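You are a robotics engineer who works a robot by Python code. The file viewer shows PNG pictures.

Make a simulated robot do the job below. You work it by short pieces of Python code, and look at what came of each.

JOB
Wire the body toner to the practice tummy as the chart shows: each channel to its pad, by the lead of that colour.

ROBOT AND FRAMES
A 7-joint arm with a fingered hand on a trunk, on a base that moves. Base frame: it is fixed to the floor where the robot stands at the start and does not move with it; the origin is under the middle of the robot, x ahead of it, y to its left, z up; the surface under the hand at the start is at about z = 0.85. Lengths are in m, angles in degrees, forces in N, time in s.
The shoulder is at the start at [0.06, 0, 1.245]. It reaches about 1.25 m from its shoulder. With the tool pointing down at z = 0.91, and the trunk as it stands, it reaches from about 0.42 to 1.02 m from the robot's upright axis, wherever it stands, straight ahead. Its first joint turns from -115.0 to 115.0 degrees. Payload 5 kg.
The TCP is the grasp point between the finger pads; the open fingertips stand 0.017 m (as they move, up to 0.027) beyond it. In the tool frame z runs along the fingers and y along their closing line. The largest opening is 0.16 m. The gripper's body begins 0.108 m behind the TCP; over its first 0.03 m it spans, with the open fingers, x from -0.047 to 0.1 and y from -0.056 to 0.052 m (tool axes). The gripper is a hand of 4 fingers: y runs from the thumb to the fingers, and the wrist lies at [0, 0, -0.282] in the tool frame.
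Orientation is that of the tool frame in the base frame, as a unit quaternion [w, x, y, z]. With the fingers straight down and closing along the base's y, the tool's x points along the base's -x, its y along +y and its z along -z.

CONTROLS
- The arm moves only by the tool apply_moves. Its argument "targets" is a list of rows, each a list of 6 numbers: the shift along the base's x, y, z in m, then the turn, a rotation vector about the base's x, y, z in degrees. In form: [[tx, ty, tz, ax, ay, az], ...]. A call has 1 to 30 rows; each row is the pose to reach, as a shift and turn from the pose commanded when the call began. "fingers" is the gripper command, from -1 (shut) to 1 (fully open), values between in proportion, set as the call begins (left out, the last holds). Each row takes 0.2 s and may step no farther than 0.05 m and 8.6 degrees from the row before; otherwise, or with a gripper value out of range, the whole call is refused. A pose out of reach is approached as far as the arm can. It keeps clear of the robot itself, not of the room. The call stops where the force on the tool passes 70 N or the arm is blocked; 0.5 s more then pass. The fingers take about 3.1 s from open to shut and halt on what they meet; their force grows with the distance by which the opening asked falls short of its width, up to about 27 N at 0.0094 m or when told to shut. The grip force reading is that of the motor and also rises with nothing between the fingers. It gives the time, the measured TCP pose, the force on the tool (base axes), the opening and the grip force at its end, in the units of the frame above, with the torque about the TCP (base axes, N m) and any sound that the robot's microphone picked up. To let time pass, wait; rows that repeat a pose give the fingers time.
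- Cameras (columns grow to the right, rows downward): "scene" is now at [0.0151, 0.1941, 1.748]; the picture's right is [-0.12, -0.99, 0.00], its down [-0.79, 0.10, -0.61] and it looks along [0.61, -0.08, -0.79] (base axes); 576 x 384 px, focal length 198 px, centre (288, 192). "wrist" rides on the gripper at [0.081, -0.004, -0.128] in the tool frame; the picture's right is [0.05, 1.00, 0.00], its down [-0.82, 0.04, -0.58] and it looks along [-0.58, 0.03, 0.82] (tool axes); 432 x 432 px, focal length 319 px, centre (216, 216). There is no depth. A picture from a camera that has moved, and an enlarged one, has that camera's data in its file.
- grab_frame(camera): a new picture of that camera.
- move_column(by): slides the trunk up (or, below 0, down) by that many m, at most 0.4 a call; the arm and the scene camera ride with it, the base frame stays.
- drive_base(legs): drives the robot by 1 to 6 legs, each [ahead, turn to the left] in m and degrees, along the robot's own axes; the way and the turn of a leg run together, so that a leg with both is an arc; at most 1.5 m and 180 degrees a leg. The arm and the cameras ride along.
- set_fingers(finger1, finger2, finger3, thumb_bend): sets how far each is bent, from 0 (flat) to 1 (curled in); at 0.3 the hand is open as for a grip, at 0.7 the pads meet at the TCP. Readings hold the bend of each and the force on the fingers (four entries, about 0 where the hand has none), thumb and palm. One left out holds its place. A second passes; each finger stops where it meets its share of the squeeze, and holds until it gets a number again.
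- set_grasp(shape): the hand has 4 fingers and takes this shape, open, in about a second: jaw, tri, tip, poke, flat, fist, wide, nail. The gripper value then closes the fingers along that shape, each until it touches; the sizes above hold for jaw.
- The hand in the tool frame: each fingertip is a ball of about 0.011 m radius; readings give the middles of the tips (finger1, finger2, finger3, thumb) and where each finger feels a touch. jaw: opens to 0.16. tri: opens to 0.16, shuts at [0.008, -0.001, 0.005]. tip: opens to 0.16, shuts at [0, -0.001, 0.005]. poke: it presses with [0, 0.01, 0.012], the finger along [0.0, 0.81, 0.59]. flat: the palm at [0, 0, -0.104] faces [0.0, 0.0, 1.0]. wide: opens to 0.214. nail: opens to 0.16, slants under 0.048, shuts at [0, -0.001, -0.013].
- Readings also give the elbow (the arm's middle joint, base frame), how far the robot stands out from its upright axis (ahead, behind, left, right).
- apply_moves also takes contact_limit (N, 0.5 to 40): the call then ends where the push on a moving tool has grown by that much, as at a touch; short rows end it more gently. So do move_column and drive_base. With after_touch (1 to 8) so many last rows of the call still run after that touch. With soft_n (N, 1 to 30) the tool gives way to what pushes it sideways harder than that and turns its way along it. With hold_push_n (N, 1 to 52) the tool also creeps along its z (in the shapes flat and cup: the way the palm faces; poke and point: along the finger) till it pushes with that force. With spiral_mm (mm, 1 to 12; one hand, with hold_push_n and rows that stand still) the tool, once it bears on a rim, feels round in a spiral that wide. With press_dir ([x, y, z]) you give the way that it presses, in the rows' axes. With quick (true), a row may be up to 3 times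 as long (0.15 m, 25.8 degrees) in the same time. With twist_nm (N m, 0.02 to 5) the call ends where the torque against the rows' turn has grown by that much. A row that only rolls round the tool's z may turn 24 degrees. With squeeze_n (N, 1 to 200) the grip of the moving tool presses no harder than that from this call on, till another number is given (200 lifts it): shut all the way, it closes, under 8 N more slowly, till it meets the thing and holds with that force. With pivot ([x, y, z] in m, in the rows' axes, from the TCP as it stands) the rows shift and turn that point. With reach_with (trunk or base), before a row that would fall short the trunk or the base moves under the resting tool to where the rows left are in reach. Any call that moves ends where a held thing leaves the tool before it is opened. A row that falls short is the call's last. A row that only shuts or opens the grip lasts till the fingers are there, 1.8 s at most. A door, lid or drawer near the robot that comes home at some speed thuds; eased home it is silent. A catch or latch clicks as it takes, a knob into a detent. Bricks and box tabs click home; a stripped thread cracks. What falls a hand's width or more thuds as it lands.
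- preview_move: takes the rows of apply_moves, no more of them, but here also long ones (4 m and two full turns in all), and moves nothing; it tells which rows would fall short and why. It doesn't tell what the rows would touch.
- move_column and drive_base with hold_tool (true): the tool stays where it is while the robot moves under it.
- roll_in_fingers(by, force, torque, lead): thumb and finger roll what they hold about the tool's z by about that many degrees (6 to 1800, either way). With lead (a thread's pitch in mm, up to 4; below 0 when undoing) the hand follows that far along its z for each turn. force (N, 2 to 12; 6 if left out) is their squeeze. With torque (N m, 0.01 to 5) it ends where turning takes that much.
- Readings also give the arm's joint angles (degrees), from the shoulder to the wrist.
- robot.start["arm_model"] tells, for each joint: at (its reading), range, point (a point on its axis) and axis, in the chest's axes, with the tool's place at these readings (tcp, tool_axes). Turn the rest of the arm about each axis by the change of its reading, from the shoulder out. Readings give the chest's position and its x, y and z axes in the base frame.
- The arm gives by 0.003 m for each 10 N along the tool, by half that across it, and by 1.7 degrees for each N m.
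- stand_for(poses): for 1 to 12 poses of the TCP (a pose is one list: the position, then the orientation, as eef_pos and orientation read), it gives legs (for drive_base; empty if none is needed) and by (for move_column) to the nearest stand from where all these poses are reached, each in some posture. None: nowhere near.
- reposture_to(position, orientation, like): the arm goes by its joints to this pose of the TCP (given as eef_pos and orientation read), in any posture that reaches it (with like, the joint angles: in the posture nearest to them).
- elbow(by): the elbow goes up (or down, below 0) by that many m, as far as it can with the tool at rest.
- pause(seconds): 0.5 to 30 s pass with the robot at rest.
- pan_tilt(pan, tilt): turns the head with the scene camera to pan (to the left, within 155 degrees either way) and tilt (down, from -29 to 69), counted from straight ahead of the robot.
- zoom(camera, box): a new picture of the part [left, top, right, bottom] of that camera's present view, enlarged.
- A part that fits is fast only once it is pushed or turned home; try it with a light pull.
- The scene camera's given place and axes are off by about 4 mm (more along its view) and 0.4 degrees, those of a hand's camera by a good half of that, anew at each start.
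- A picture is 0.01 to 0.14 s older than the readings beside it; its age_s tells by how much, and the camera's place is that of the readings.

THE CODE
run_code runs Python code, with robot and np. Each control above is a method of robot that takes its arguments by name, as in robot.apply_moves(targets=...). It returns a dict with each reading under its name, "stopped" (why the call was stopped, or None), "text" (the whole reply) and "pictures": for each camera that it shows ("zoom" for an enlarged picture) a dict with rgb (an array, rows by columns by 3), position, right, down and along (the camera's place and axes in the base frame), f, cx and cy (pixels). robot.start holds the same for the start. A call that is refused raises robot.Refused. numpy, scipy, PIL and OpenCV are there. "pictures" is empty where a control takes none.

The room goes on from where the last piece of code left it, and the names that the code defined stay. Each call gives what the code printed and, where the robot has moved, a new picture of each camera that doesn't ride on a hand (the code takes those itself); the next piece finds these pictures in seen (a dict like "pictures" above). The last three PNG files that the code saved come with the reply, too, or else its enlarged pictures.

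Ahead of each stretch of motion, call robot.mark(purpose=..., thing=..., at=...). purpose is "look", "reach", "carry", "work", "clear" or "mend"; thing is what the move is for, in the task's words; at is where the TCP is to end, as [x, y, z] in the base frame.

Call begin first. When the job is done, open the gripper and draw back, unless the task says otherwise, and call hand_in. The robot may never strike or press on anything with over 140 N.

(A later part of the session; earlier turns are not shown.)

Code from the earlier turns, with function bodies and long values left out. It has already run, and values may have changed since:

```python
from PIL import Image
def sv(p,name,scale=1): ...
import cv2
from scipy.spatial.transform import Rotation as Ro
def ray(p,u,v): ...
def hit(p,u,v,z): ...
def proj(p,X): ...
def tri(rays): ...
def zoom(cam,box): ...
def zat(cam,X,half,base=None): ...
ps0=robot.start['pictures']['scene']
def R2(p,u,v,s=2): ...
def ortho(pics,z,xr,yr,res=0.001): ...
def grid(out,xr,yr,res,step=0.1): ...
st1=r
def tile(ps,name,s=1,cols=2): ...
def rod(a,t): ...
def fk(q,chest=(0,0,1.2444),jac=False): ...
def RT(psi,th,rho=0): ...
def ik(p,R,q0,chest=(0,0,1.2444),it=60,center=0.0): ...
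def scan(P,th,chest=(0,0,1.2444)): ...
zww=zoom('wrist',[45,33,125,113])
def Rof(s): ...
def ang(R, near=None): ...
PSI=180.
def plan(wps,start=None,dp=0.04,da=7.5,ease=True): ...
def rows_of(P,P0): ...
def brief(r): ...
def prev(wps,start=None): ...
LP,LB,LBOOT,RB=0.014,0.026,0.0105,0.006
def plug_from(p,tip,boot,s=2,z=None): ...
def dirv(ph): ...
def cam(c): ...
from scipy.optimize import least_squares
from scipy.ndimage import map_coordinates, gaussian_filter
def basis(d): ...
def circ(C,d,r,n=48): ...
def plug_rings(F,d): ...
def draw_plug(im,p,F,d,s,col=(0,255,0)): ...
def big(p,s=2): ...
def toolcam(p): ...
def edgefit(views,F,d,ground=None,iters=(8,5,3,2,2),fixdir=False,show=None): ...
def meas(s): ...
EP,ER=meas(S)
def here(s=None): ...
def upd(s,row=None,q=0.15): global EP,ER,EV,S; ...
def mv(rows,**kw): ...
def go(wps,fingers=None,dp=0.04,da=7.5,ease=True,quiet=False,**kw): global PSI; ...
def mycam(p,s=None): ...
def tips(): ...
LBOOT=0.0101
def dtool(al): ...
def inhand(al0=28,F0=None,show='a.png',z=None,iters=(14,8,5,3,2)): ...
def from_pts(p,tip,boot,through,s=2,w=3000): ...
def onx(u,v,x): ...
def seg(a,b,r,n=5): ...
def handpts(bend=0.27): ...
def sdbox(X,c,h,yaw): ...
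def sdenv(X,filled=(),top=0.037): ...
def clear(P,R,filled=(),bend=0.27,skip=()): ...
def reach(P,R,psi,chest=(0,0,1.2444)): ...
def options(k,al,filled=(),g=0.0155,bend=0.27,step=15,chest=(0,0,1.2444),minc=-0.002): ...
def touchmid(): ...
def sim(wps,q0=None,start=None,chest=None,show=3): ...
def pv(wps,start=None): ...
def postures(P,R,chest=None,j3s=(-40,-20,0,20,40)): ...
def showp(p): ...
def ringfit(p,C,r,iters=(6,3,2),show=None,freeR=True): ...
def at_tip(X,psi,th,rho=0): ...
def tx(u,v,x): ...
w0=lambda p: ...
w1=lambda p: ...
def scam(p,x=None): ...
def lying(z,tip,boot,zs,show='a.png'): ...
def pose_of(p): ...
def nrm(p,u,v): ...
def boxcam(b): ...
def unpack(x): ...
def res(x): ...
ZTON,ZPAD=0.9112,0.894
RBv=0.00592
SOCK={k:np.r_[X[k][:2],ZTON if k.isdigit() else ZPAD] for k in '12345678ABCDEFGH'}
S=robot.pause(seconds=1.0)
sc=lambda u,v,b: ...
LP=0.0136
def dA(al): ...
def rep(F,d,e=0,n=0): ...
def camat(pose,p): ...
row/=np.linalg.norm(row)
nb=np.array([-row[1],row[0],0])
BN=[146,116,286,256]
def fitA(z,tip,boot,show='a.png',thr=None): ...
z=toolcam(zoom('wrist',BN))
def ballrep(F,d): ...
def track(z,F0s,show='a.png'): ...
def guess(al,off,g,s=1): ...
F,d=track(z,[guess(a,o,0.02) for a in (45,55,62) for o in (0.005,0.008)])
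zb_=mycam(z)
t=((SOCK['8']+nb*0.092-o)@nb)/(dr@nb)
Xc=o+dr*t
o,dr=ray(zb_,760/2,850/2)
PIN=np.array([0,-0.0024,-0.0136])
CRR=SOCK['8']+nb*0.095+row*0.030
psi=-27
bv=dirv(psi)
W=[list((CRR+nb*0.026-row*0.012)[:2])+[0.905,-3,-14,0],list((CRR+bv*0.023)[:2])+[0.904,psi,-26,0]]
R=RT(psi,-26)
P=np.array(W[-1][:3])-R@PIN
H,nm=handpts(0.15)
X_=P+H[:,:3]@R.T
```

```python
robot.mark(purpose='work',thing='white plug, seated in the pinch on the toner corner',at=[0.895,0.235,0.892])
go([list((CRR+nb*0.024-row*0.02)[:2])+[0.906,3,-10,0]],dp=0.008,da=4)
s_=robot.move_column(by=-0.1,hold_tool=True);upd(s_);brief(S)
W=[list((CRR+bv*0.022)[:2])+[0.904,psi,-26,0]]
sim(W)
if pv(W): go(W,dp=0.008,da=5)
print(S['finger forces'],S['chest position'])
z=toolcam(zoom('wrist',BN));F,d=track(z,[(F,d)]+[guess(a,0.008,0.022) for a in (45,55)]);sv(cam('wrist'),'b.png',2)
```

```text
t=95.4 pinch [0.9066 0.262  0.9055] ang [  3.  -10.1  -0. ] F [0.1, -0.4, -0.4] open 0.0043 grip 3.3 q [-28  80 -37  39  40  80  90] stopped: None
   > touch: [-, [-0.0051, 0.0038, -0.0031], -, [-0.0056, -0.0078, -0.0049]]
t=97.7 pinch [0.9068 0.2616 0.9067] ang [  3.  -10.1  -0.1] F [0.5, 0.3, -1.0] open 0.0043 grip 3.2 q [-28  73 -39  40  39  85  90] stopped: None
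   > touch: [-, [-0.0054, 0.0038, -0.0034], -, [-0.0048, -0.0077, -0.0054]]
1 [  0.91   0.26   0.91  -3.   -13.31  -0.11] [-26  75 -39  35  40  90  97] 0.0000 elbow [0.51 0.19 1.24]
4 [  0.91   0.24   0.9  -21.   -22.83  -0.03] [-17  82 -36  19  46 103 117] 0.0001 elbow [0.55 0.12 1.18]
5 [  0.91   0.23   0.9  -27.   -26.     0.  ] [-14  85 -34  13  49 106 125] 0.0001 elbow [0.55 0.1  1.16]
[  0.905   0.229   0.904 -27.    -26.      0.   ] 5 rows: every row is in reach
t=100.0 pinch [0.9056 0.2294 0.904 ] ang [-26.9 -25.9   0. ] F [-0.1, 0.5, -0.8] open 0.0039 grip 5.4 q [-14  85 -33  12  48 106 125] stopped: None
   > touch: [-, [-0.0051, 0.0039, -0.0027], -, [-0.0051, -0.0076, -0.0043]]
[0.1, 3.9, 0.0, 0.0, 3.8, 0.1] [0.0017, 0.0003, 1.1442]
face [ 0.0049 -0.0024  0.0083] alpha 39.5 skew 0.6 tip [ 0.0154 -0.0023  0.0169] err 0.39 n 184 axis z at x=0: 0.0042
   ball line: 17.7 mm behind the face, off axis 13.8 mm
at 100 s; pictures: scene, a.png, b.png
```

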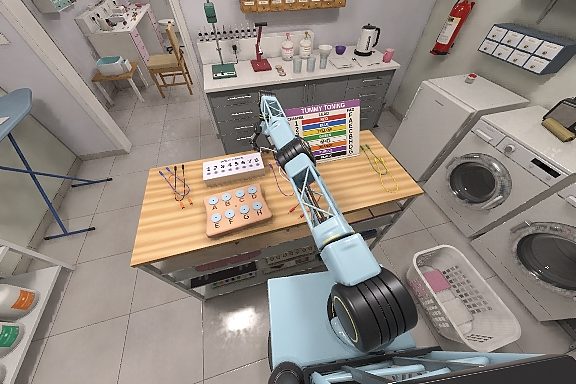

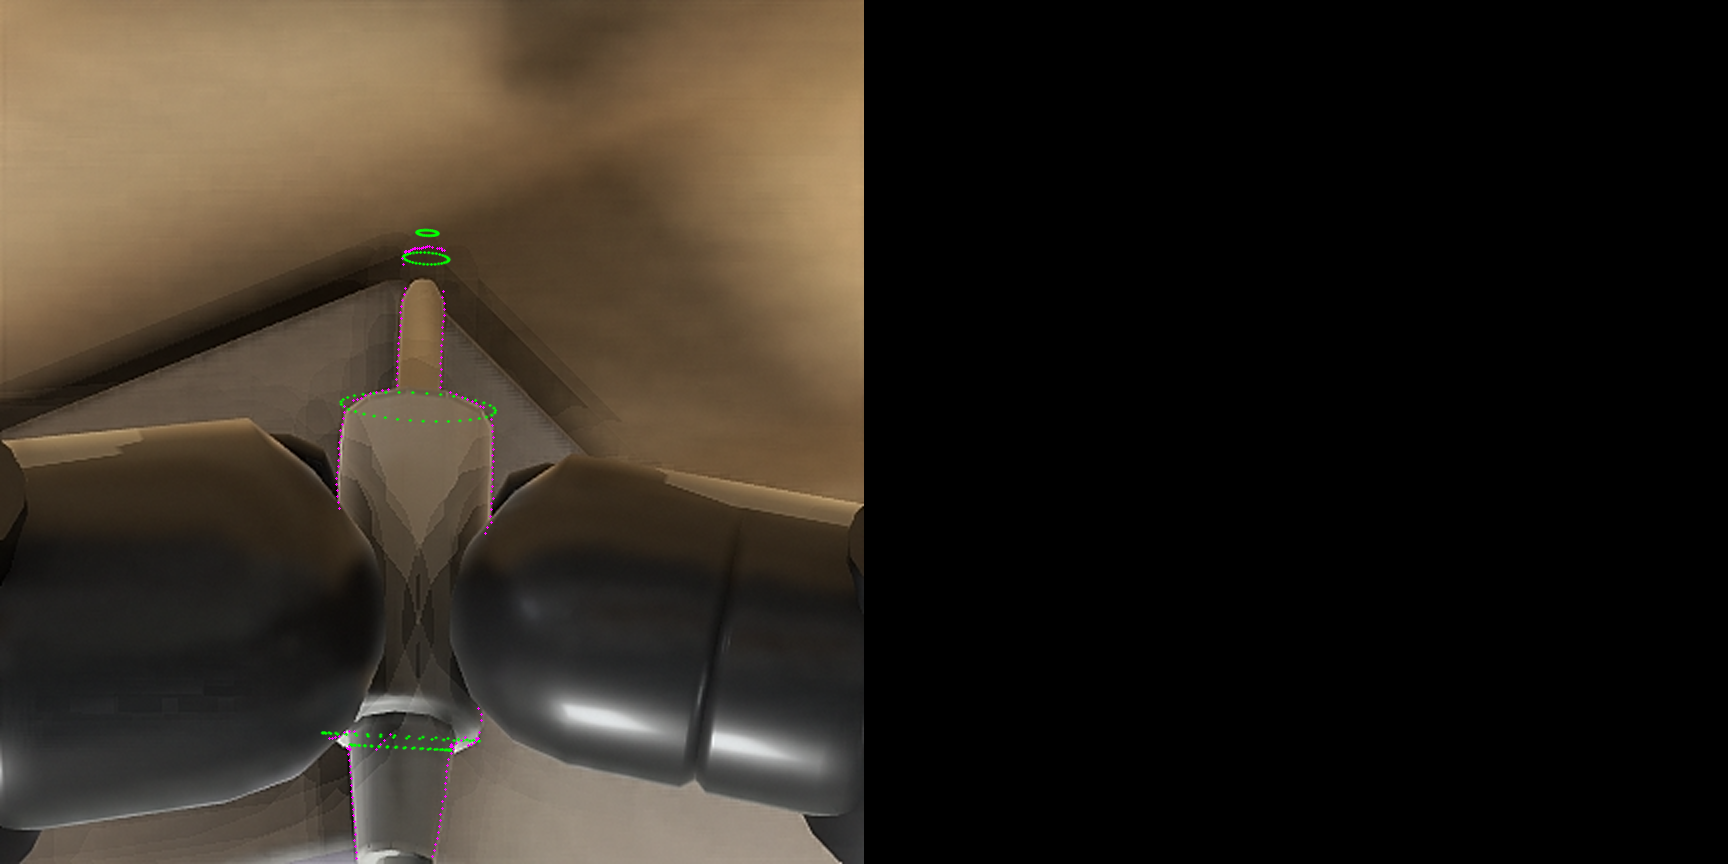

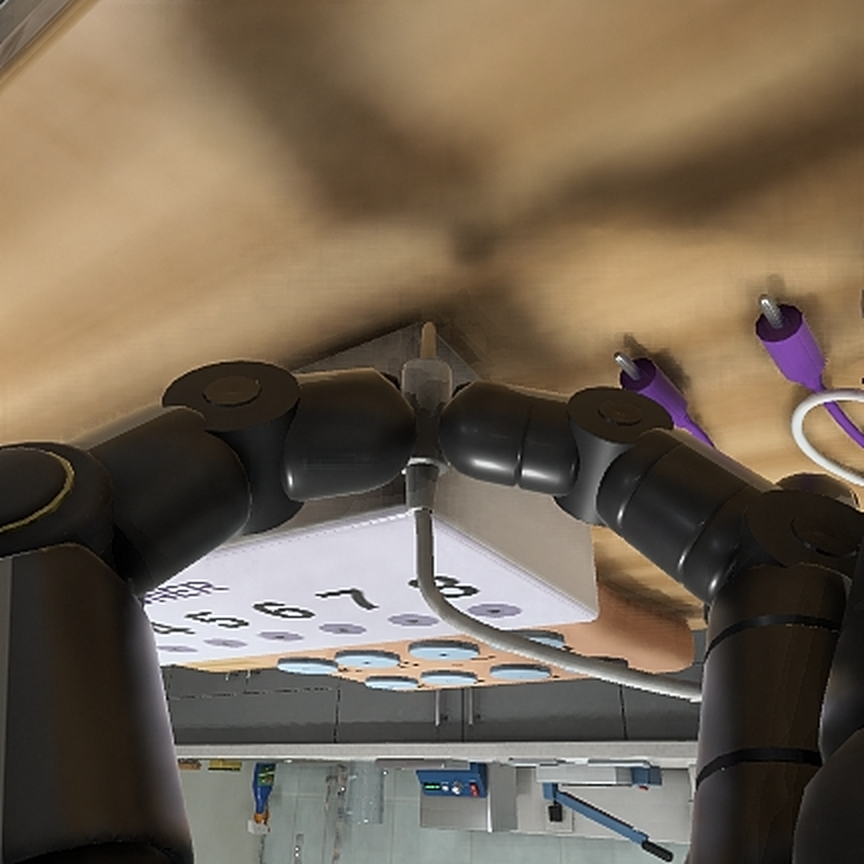

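```python
mv([list(-bv*0.002*k) for k in range(1,9)],contact_limit=9)
brief(S);print(S['finger forces'],S['fingertips'][1],S['fingertips'][3],S['bend'],(here()[:3]-CRR)@bv)
z=toolcam(zoom('wrist',BN));sv(z,'b.png',2)
```

```text
t=102.4 pinch [0.8927 0.2334 0.9039] ang [-27.  -25.8   0.1] F [1.5, -3.5, -0.1] open 0.0045 grip 4.8 q [-18  79 -34  28  47 101 120] stopped: stopped in row 8: the force on the tool changed by as much as was asked; the commanded pose now lies on the row's line, as far along as the tool got
   > touch: [-, [-0.003, 0.0041, -0.0085], -, [-0.0028, -0.0057, -0.0066]]
   > stopped in row 8: the force on the tool changed by as much as was asked; the commanded pose now lies on the row's line, as far along as the tool got
[0.1, 6.7, 0.0, 0.0, 3.5, 0.1] [0.0007, 0.0122, -0.0125] [0.0001, -0.0157, -0.0138] [0.23, 0.74, 0.23, 0.86] 0.008810947805050953
at 102 s; pictures: scene, b.png
```

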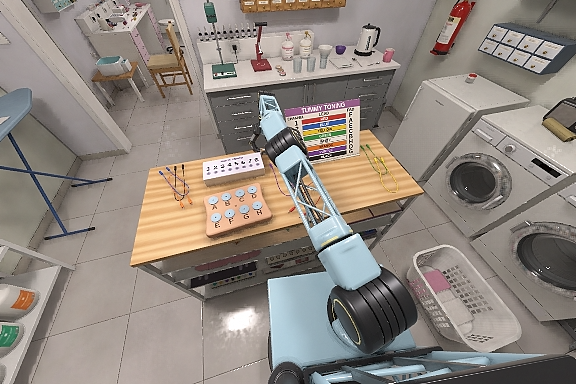

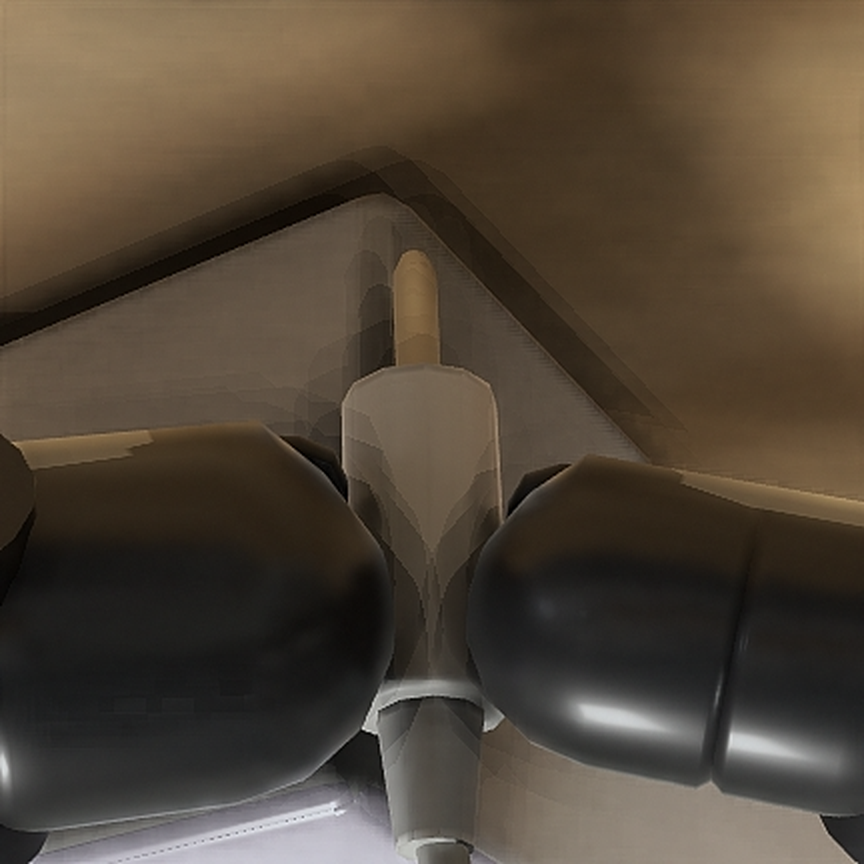

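```python
F,d=from_pts(z,(416,270),(440,858),np.array([-0.003,-0.001,-0.008]));F,d,e,n=edgefit([z],F,d,iters=(5,3,2,2));rep(F,d,e,n);ballrep(F,d)
zb_=mycam(z);Xc=hit(zb_,380/2,193/2,0.851);print('corner foot',(Xc-SOCK['8'])@np.c_[nb,row],'lateral',(Xc-here()[:3])@ER[:,1])
ly=-ER[:,1]*0.0028
mv([list(ly*0.6+bv*0.001),list(ly+bv*0.0005)]+[list(ly-bv*0.001*k) for k in range(1,5)],contact_limit=12)
brief(S);print(S['finger forces'],S['fingertips'][1],S['fingertips'][3],S['bend'],(here()[:3]-CRR)@bv)
z=toolcam(zoom('wrist',BN));sv(z,'b.png',2)
```

```text
face [ 0.0051 -0.0024  0.0088] alpha 56.8 skew -3.6 tip [ 0.0126 -0.0033  0.0202] err 0.42 n 183 axis z at x=0: 0.0010
   ball line: 21.7 mm behind the face, off axis 8.0 mm
corner foot [0.0898 0.024 ] lateral -0.0038461752236287395
t=103.9 pinch [0.892  0.2368 0.9038] ang [-27.  -25.8   0. ] F [7.5, -9.7, -1.2] open 0.0054 grip 5.6 q [-18  79 -34  27  47 101 120] stopped: None
   > touch: [-, [-0.0024, 0.0055, -0.0116], -, [-0.003, -0.0062, -0.0125]]
[0.0, 10.2, 0.0, 0.1, 4.4, 0.1] [0.0003, 0.0129, -0.0122] [0.0001, -0.0157, -0.0138] [0.23, 0.73, 0.23, 0.86] 0.006648490125997887
at 104 s; pictures: scene, b.png
```

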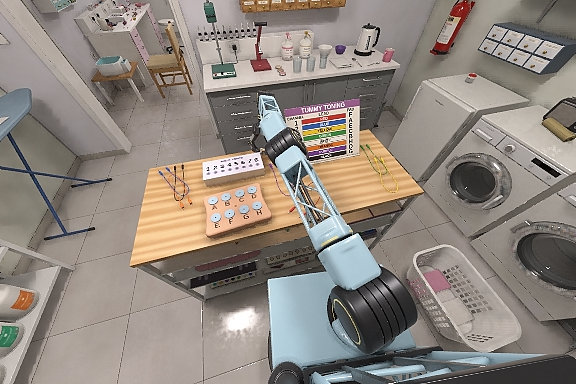

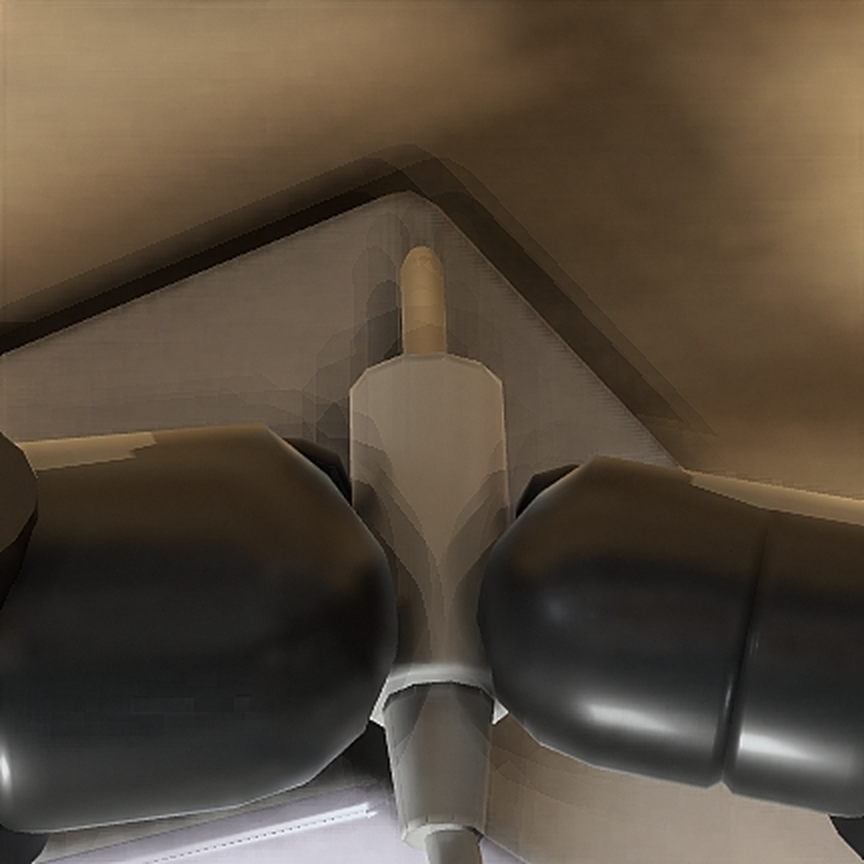

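```python
ly=-ER[:,1]*0.001
mv([list(ly-bv*0.001),list(ly-bv*0.002),list(ly-bv*0.0025),list(ly-bv*0.0025)],contact_limit=8)
brief(S);print(S['finger forces'],S['fingertips'][1],S['fingertips'][3],S['bend'],(here()[:3]-CRR)@bv)
robot.mark(purpose='carry',thing='white lead, first plug to channel 5',at=[0.772,0.362,0.94])
h=here()
W=[list(h[:3]+bv*0.010+[0,0,0.004])+[psi,-26,0],list(h[:3]+bv*0.006+[0,0,0.06])+[psi-3,-26,0],[0.80,0.335,0.975,-38,-27,0],list(SOCK['5']+[0,0,0.05])+[-40,-28,0]]
sim(W)
if pv(W): go(W,dp=0.02)
print(S['finger forces'],S['fingertips'],S['bend'])
z=toolcam(zoom('wrist',BN));sv(z,'b.png',2)
```

```text
t=104.8 pinch [0.8911 0.2381 0.9041] ang [-27.  -25.9   0. ] F [8.6, -11.3, -0.8] open 0.0062 grip 5.0 q [-18  78 -34  28  47 100 120] stopped: None
   > touch: [-, [-0.0009, 0.0068, -0.0113], -, [-0.0055, -0.0064, -0.0069]]
[0.0, 11.0, 0.0, 0.0, 6.7, 0.1] [-0.0001, 0.0135, -0.0115] [0.0004, -0.0147, -0.0135] [0.23, 0.73, 0.23, 0.86] 0.005254699398297461
1 [  0.9    0.23   0.93 -27.84 -26.     0.  ] [-17  79 -34  23  47 104 123] 0.0001 elbow [0.54 0.12 1.2 ]
4 [  0.85   0.29   0.97 -34.96 -26.41   0.  ] [-27  66 -35  49  48  95 124] 0.0001 elbow [0.49 0.19 1.31]
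7 [  0.77   0.36   0.96 -40.   -28.     0.  ] [-36  59 -34  65  51  86 127] 0.0000 elbow [0.44 0.24 1.37]
[  0.772   0.362   0.961 -40.    -28.      0.   ] 7 rows: every row is in reach
t=108.5 pinch [0.7712 0.3644 0.961 ] ang [-39.8 -27.9  -0.1] F [0.2, 0.2, -0.8] open 0.0048 grip 3.5 q [-36  59 -33  65  50  86 127] stopped: None
   > touch: [-, [-0.0031, 0.0046, -0.0101], -, [-0.0026, -0.0066, -0.0105]]
[0.0, 3.6, 0.0, 0.1, 3.6, 0.1] [[0.0305, 0.1115, -0.0032], [-0.0002, 0.0124, -0.0107], [-0.0295, 0.111, -0.0032], [0.0001, -0.0163, -0.0139]] [0.14, 0.73, 0.14, 0.59]
at 109 s; pictures: scene, b.png
```

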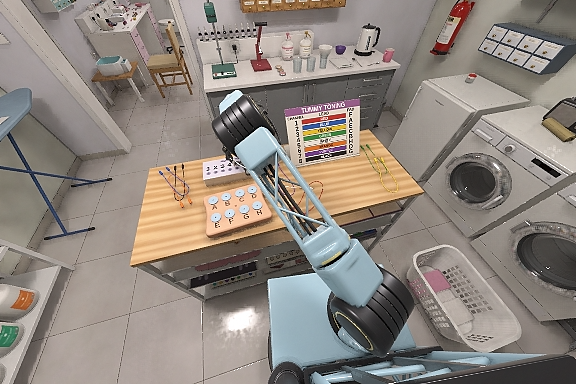

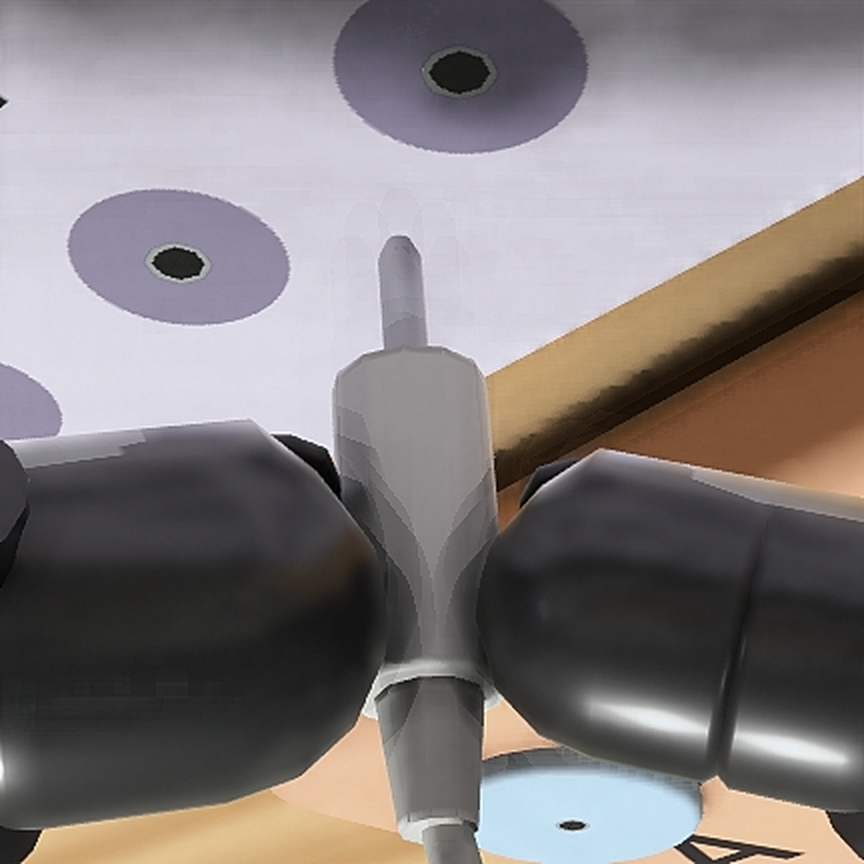

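```python
zz=mycam(zww,st1);Pp=[hit(zz,u/2,v/2,0.856) for u,v in [(479,92),(550,244),(674,508),(725,607)]];print([np.linalg.norm(Pp[i+1]-Pp[i]).round(5) for i in range(3)])
zz=mycam(zww,st1);Pp=[hit(zz,u/2,v/2,0.856) for u,v in [(121,233),(200,379),(337,633),(389,727)]];print([np.linalg.norm(Pp[i+1]-Pp[i]).round(5) for i in range(3)])
def axis_pts(s=None):
    s=s or S;out=[]
    for i in (1,3):
        t=s['touch'][i] if s.get('touch') else None
        if t is None: continue
        t=np.array(t);c=np.array(s['fingertips'][i]);u=(t-c)/np.linalg.norm(t-c);out.append(t+u*0.006)
    return out
print(axis_pts())
def plugfit(p,F,d,pri=(),iters=(5,3,2,2),show='a.png',sig=0.0008):
    """outline fit with the body's width free and the axis tied to the touch points"""
    F=np.array(F,float);d=np.array(d,float);k_=1.0
    im=gaussian_filter(cv2.cvtColor(np.asarray(p['rgb']).astype(np.uint8),cv2.COLOR_RGB2LAB).astype(float)*[0.6,1.5,1.5],(0.7,0.7,0))
    PR=[[(-0.0003,RBv),(-LB+0.0009,RBv),(0,RBv-0.0003),(-LB,RBv-0.0009)],[(-LB,0.0038),(-LB-LBOOT+0.0004,0.0027),(-LB-LBOOT,0.0022)],[(0,0.00175),(LP-0.0018,0.00175),(LP,0.0008)]]
    for rng in iters:
        parts=[];obs=[]
        for pr in PR:
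            P3=np.vstack([circ(F+d*t,d,r,72) for t,r in pr]);uv=proj(p,P3).astype(np.float32);h=cv2.convexHull(uv,returnPoints=False)[:,0];parts.append((P3[h],uv[h]))
        balls=[]
        if FING:
            for i,rr in ((1,0.0112),(3,0.013)):
                c=np.array(S['fingertips'][i]);uvc=proj(p,c);balls.append((uvc,rr*p['f']/np.linalg.norm(c-p['position'])))
        for k,(P3,uv) in enumerate(parts):
            c=uv.mean(0)
            for i in range(len(uv)):
                j=(i+1)%len(uv);L=np.linalg.norm(uv[j]-uv[i])
                if L<1e-3: continue
                n=np.array([uv[j,1]-uv[i,1],uv[i,0]-uv[j,0]])/L;n*=np.sign(n@(uv[i]-c));m=max(1,int(L/3))
                for f in (np.arange(m)+.5)/m:
                    q=uv[i]*(1-f)+uv[j]*f
                    if any(cv2.pointPolygonTest(parts[kk][1],(float(q[0]),float(q[1])),True)>-1.5 for kk in range(3) if kk!=k): continue
                    if any(np.linalg.norm(q-b)<rr+3 for b,rr in balls): continue
                    X=P3[i]*(1-f)+P3[j]*f-F
                    if k==1 and X@d<-LB-LBOOT+0.0003 and np.linalg.norm(np.cross(X,d))<0.0023 and abs(n[1])>0.8: continue
                    ss=np.arange(-rng-1,rng+1.01,0.25);Q=q+np.outer(ss,n)
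                    if Q.min()<1 or Q[:,0].max()>im.shape[1]-1 or Q[:,1].max()>im.shape[0]-1: continue
                    v=np.stack([map_coordinates(im[...,ch],[Q[:,1]-.5,Q[:,0]-.5],order=1) for ch in range(3)],1);gr=np.linalg.norm(v[8:]-v[:-8],axis=1);kb=gr.argmax()
                    if gr[kb]>4: obs.append((X,n,q+n*ss[4+kb],min(1,L/m/3)**.5*min(1,gr[kb]/15)**.5*(1.6 if abs(n[1])>0.6 else 1),k))
        X,N,Q,w_,K=[np.array([o[i] for o in obs]) for i in range(5)];a,b=basis(d);rad=X-np.outer(X@d,d)
        def res(x):
            Rr=Ro.from_rotvec(a*x[3]+b*x[4]).as_matrix();F2=F+x[:3];d2=Rr@d
            r=w_*((proj(p,F2+(X+rad*x[5+K][:,None])@Rr.T)-Q)*N).sum(1);r=np.sign(r)*np.sqrt(np.log1p((r/max(0.7,rng/4))**2))*0.5
            return np.concatenate([r]+[np.cross(q-F2,d2)/sig for q in pri]+[x[5:]/[0.015,0.04,0.06],x[:3]/0.01,x[3:5]/0.3])
        s=least_squares(res,np.zeros(8),x_scale=[1e-3]*3+[1e-2]*5);F=F+s.x[:3];d=Ro.from_rotvec(a*s.x[3]+b*s.x[4]).as_matrix()@d
    if show:
        o_=big(p);draw_plug(o_,p,F,d,2)
        for q in Q: cv2.circle(o_,(int(q[0]*2),int(q[1]*2)),1,(255,0,255),-1)
        Image.fromarray(o_).save(show)
    return F,d,float(np.mean(np.abs(s.fun[:len(X)]))),len(X)
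FING=True
LP,LB,LBOOT=0.0137,0.026,0.010
F,d=from_pts(z,(400,255),(440,832),np.mean(axis_pts(),0));rep(F,d)
F,d,e,n=plugfit(z,F,d,axis_pts());rep(F,d,e,n);ballrep(F,d);print('world dir',ER@d)
zc_=mycam(z);print(ringfit(zc_,hit(zc_,459/2,72/2,ZTON),0.01),SOCK['5'])
```

```text
[np.float64(0.01392), np.float64(0.02578), np.float64(0.01038)]
[np.float64(0.01399), np.float64(0.02589), np.float64(0.01017)]
[array([-0.0052, -0.001 , -0.0097]), array([-0.0041, -0.0011, -0.0086])]
face [ 0.006  -0.0032  0.0096] alpha 60.3 skew -5.3 tip [ 0.0128 -0.0045  0.0215] err 0.00 n 0 axis z at x=0: -0.0009
face [ 0.0061 -0.0032  0.0094] alpha 60.8 skew -5.2 tip [ 0.0127 -0.0045  0.0213] err 0.21 n 179 axis z at x=0: -0.0015
   ball line: 23.2 mm behind the face, off axis 5.9 mm
world dir [ 0.0759  0.0563 -0.9955]
(array([0.7702, 0.3624, 0.9112]), np.float64(0.010173769159048893), 0.2702397972898787, 67) [0.772  0.3623 0.9112]
at 109 s; pictures: a.png
```

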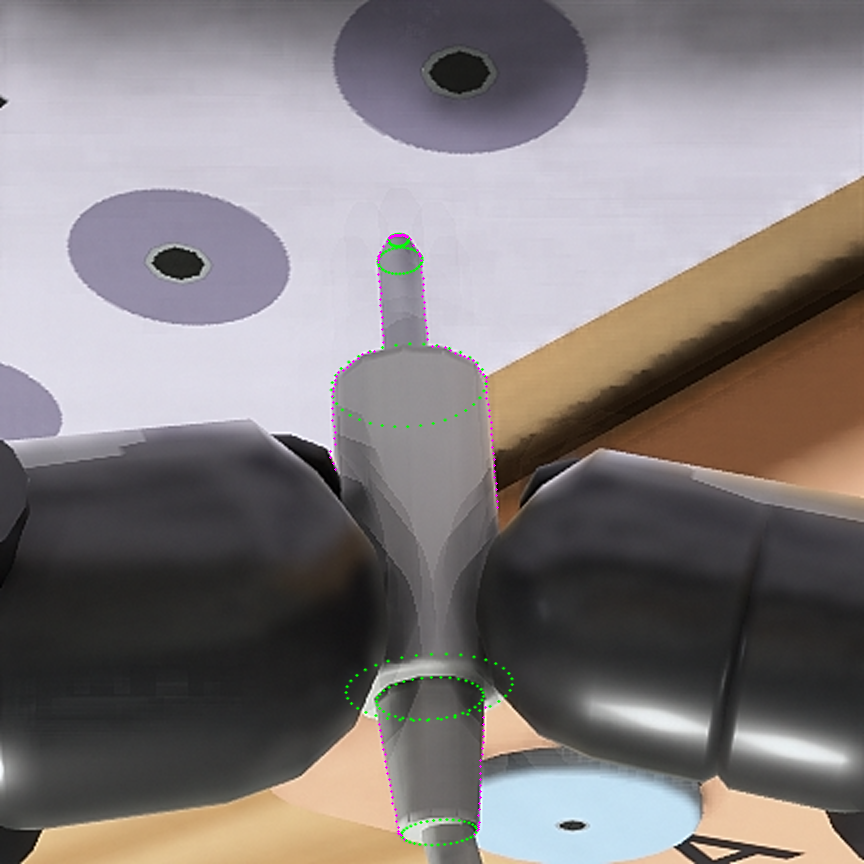

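```python
LP=0.014
DOWN=np.array([0,0,-1.])
def upright(d,R=None):
    R=ER if R is None else R;w=R@d;ax=np.cross(w,DOWN);s_=np.linalg.norm(ax)
    return (Ro.from_rotvec(ax/s_*np.arctan2(s_,w@DOWN)).as_matrix() if s_>1e-9 else np.eye(3))@R
def wp_tip(X,R,tip): return list(np.array(X)+R@(PIN-tip))+list(ang(R,PSI))
def ringpos(zc_,C,r=0.01):
    c,rr,e,n=ringfit(zc_,C,r);o=zc_['position'];c2=o+(c-o)*r/rr;print('ring',c,'r %.5f e %.2f n %d'%(rr,e,n),'by size',c2);return c,c2
c,c2=ringpos(zc_,hit(zc_,459/2,72/2,ZTON))
R=upright(d);go([wp_tip(c2+[0,0,0.004],R,F+d*LP)],dp=0.005,da=2,fingers=-1,squeeze_n=14)
S=robot.pause(seconds=0.5);print(S['finger forces'],S['fingertips'],S['bend'],axis_pts())
BI=[146,106,286,246];BI=[146,116,286,256]
z=toolcam(zoom('wrist',BI));F,d,e,n=plugfit(z,F,d,axis_pts(),iters=(8,5,3,2));rep(F,d,e,n);ballrep(F,d);print('world dir',ER@d)
zc_=mycam(z);c,c2=ringpos(zc_,c2);print('tip-hole',EP+ER@(F+d*LP)-c2)
```

```text
ring [0.7702 0.3624 0.9112] r 0.01017 e 0.27 n 67 by size [0.7718 0.3611 0.9131]
t=113.8 pinch [0.7764 0.3591 0.9543] ang [-39.8 -29.3   5.1] F [0.0, -0.2, 0.6] open 0.004 grip 6.1 q [-34  63 -33  59  48  92 132] stopped: None
   > touch: [-, [-0.0027, 0.0037, -0.0089], -, [-0.0028, -0.0065, -0.0093]]
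[0.0, 4.9, 0.0, 0.0, 4.9, 0.1] [[0.0302, 0.0957, 0.0039], [0.0003, 0.0105, -0.0121], [-0.0303, 0.0946, 0.0042], [0.0001, -0.0163, -0.0139]] [0.27, 0.74, 0.27, 0.59] [array([-0.0052, -0.0011, -0.0056]), array([-0.0053, -0.0015, -0.0059])]
face [ 0.0049 -0.0033  0.0109] alpha 59.4 skew -3.5 tip [ 0.012  -0.0041  0.0229] err 0.23 n 176 axis z at x=0: 0.0027
   ball line: 23.7 mm behind the face, off axis 8.3 mm
world dir [-0.0011 -0.0375 -0.9993]
ring [0.7712 0.361  0.9131] r 0.00996 e 0.23 n 86 by size [0.7709 0.3613 0.9127]
tip-hole [-0.0013  0.0013  0.0038]
at 114 s; pictures: scene, a.png
```

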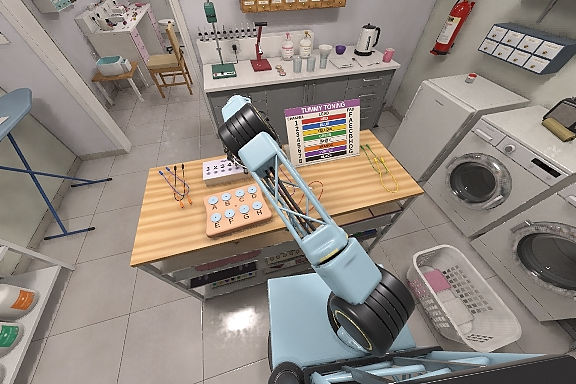

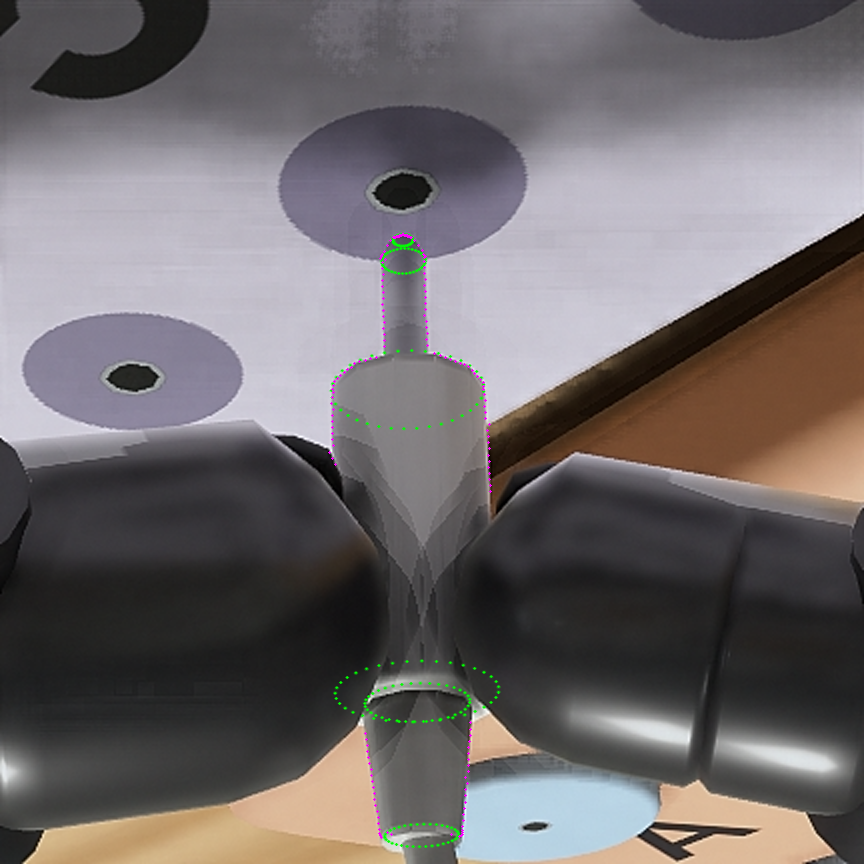

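```python
robot.mark(purpose='work',thing='white plug into channel 5',at=[0.775,0.36,0.925])
Fa=F+np.array([0.0005,0,-0.0008]);TIP=Fa+d*LP;HOLE=c2.copy()
R=upright(d);go([wp_tip(HOLE+[0,0,0.002],R,TIP)],dp=0.005,da=3,quiet=True)
mv([[0,0,-0.0015*k] for k in range(1,7)],contact_limit=3)
brief(S);print('tip',EP+ER@TIP-HOLE,S['finger forces'])
z=toolcam(zoom('wrist',BI));sv(z,'a.png',2)
```

```text
t=117.7 pinch [0.7786 0.3563 0.9438] ang [-39.8 -30.5   3.4] F [1.4, 1.9, 1.8] open 0.0034 grip 11.2 q [-33  63 -32  60  50  90 130] stopped: stopped in row 6: the force on the tool changed by as much as was asked; the commanded pose now lies on the row's line, as far along as the tool got
   > touch: [-, [-0.0031, 0.0035, -0.0076], -, [-0.0026, -0.007, -0.005]]
   > stopped in row 6: the force on the tool changed by as much as was asked; the commanded pose now lies on the row's line, as far along as the tool got
tip [ 0.0017 -0.0006 -0.006 ] [0.0, 8.8, 0.0, 0.0, 10.4, 0.0]
at 118 s; pictures: scene, a.png
```

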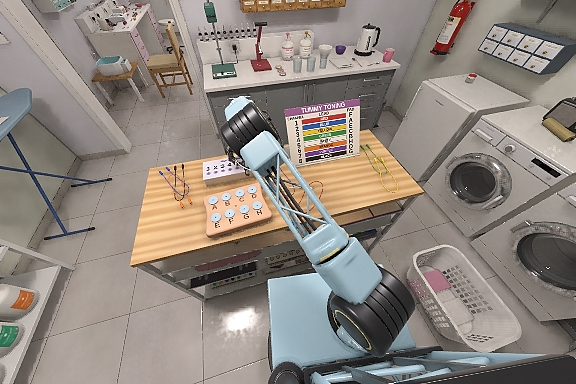

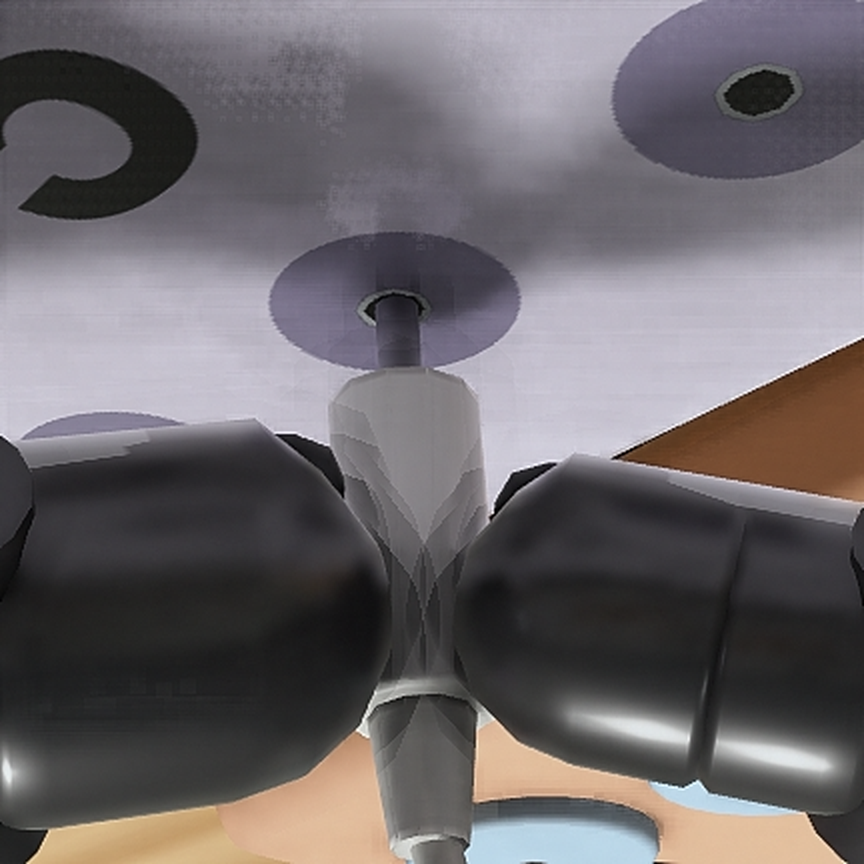

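```python
mv([[0.0003,0.0005,-0.0012*k] for k in range(1,9)],contact_limit=14)
brief(S);print('tip',EP+ER@TIP-HOLE,S['finger forces'])
z=toolcam(zoom('wrist',BI));sv(z,'a.png',2)
```

```text
t=119.7 pinch [0.7781 0.3575 0.9387] ang [-39.7 -30.4   3.3] F [0.9, 0.2, 9.0] open 0.0027 grip 14.1 q [-33  63 -32  60  50  90 129] stopped: None
   > touch: [-, [-0.0033, 0.0039, -0.0048], -, [-0.0031, -0.008, -0.0039]]
tip [ 0.0014  0.0005 -0.0112] [0.1, 13.9, 0.1, 0.0, 14.4, 0.0]
at 120 s; pictures: scene, a.png
```

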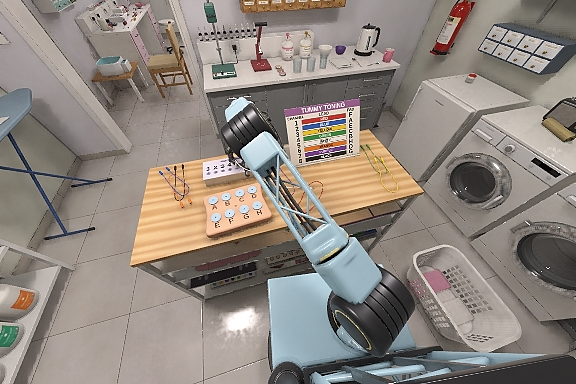

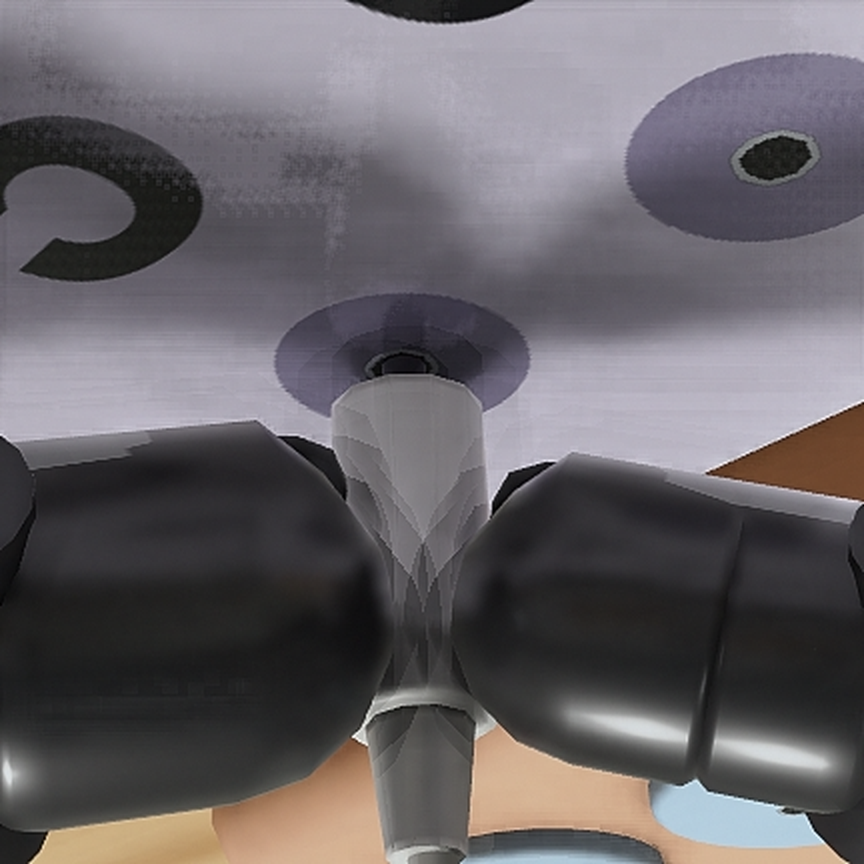

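```python
mv([[0,0,-0.0012*k] for k in range(1,6)],contact_limit=12)
brief(S);print('tip',EP+ER@TIP-HOLE,S['finger forces'])
z=toolcam(zoom('wrist',BI));sv(z,'a.png',2)
```

```text
t=121.1 pinch [0.7783 0.3572 0.9323] ang [-39.8 -30.4   3.3] F [2.4, -0.3, 4.4] open 0.0028 grip 14.4 q [-33  64 -32  60  50  90 129] stopped: None
   > touch: [-, [-0.0045, 0.0042, -0.0016], -, [-0.0038, -0.0078, -0.0022]]
tip [ 0.0015  0.0003 -0.0176] [0.1, 13.1, 0.0, 0.0, 14.5, 0.0]
at 121 s; pictures: scene, a.png
```

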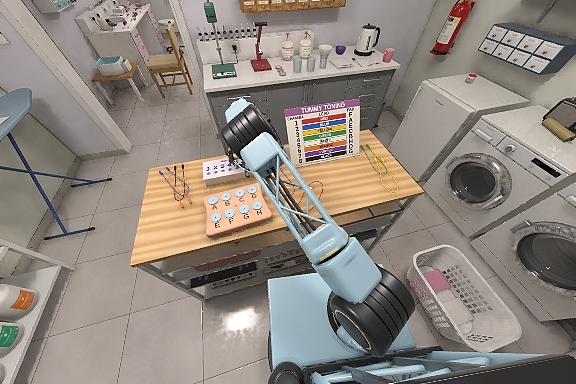

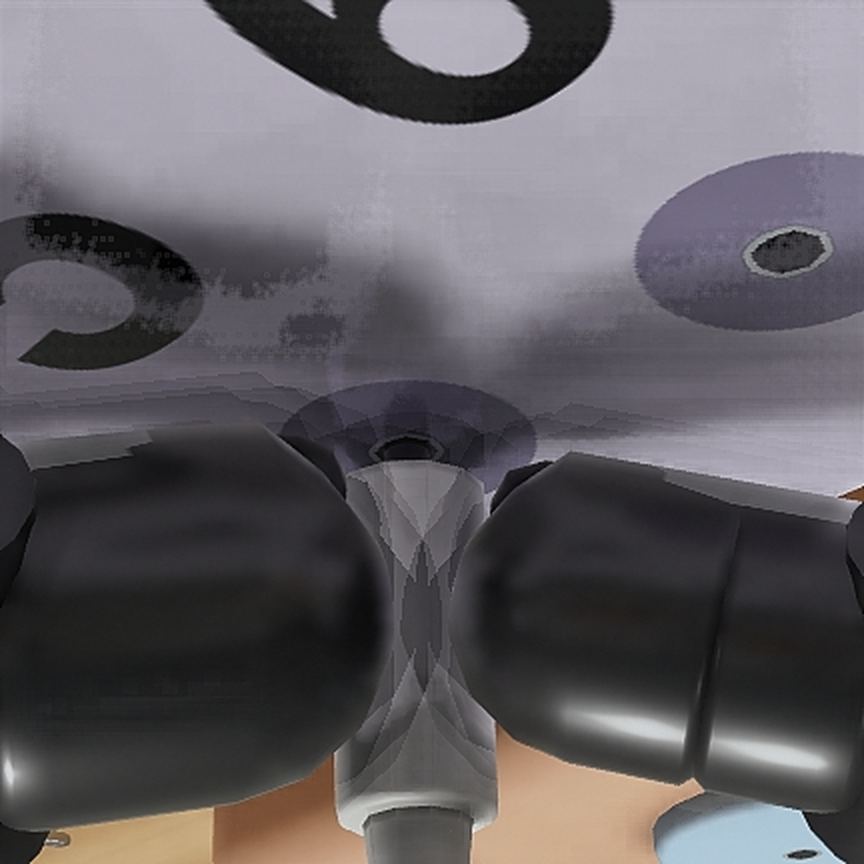

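```python
mv([[0,0,0.001]],fingers=-0.76);brief(S)
h=here();print('ball line rel. hole',h[:3]-HOLE)
go([[HOLE[0],HOLE[1],HOLE[2]+0.0033+0.0205,h[3],-30,0]],dp=0.004,da=2)
z=toolcam(zoom('wrist',BI));sv(z,'a.png',2)
mv([[0,0,0]],fingers=-1,squeeze_n=25);S=robot.pause(seconds=0.6);brief(S);print(S['finger forces'],S['fingertips'],S['bend'])
z=toolcam(zoom('wrist',BI));sv(z,'b.png',2)
```

```text
t=122.9 pinch [0.7782 0.3576 0.9321] ang [-39.8 -30.5   3.3] F [0.0, 0.2, -0.1] open 0.0197 grip 0.2 q [-33  64 -32  60  50  90 129] stopped: None
ball line rel. hole [ 0.0073 -0.0037  0.0194]
t=124.3 pinch [0.7704 0.3617 0.9358] ang [-39.8 -30.    0. ] F [0.3, -0.2, -0.5] open 0.0197 grip 0.0 q [-34  61 -32  65  51  86 126] stopped: None
t=127.3 pinch [0.7703 0.3618 0.935 ] ang [-39.8 -30.    0.1] F [-0.7, -1.1, -0.7] open 0.0048 grip 25.0 q [-34  61 -32  65  51  86 126] stopped: None
   > mean force: [-0.27, -0.44, -0.2]
   > touch: [-, [0.0005, 0.0028, -0.0119], -, [-0.0007, -0.0086, -0.0133]]
[0.0, 21.9, 0.0, 0.1, 20.9, 0.0] [[0.0291, 0.0962, 0.0044], [0.0004, 0.0113, -0.0122], [-0.0301, 0.1053, 0.0008], [0.0002, -0.0177, -0.0134]] [0.26, 0.74, 0.17, 0.58]
at 127 s; pictures: scene, a.png, b.png
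```

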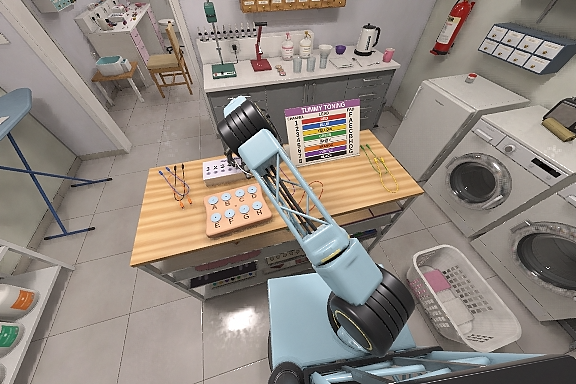

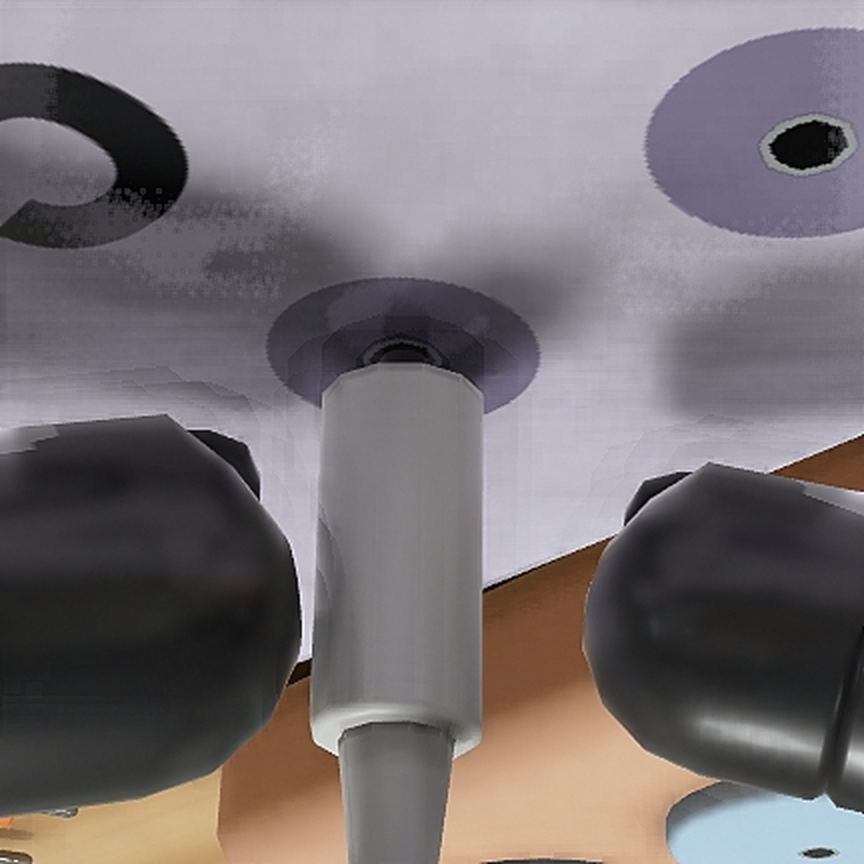

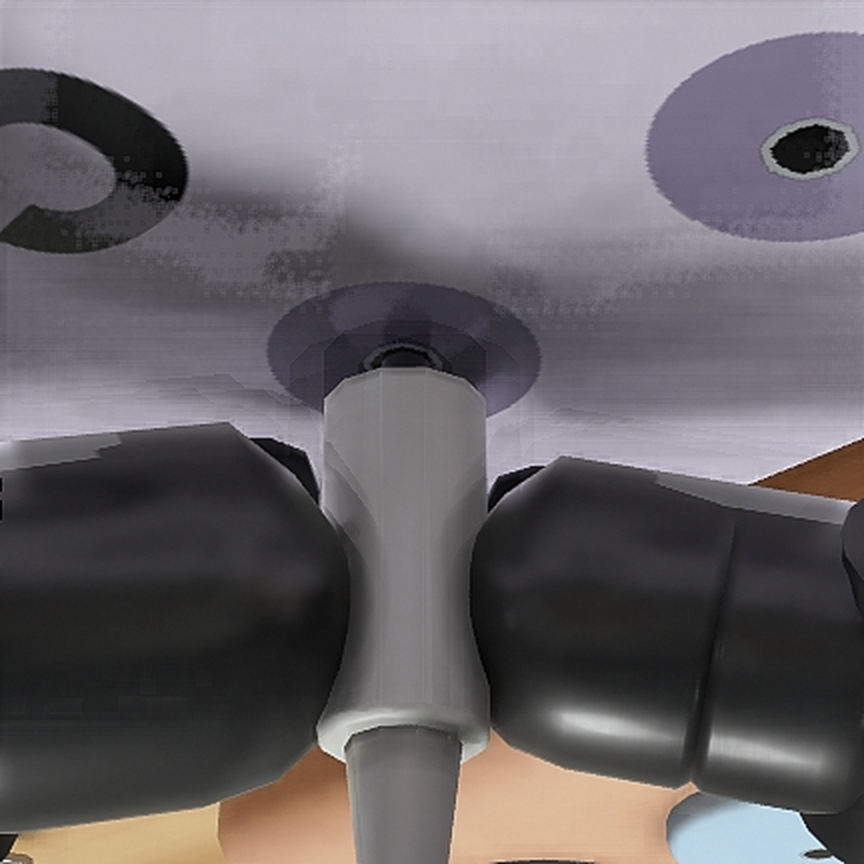

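```python
h0=here()
mv([[0,0,-0.0012*k] for k in range(1,10)],contact_limit=22)
brief(S);print('moved',here()[:3]-h0[:3],S['finger forces'])
z=toolcam(zoom('wrist',BI));sv(z,'a.png',2)
```

```text
t=129.4 pinch [0.7703 0.3621 0.9287] ang [-39.7 -29.9  -0. ] F [-1.1, 1.9, 9.2] open 0.0049 grip 24.7 q [-34  62 -31  65  51  85 126] stopped: None
   > touch: [-, [0.0005, 0.0042, -0.0111], -, [0.001, -0.0082, -0.0134]]
   > heard: snap
moved [-0.0001  0.0003 -0.0063] [0.0, 26.0, 0.0, 0.1, 27.2, 0.0]
at 129 s; pictures: scene, a.png
```

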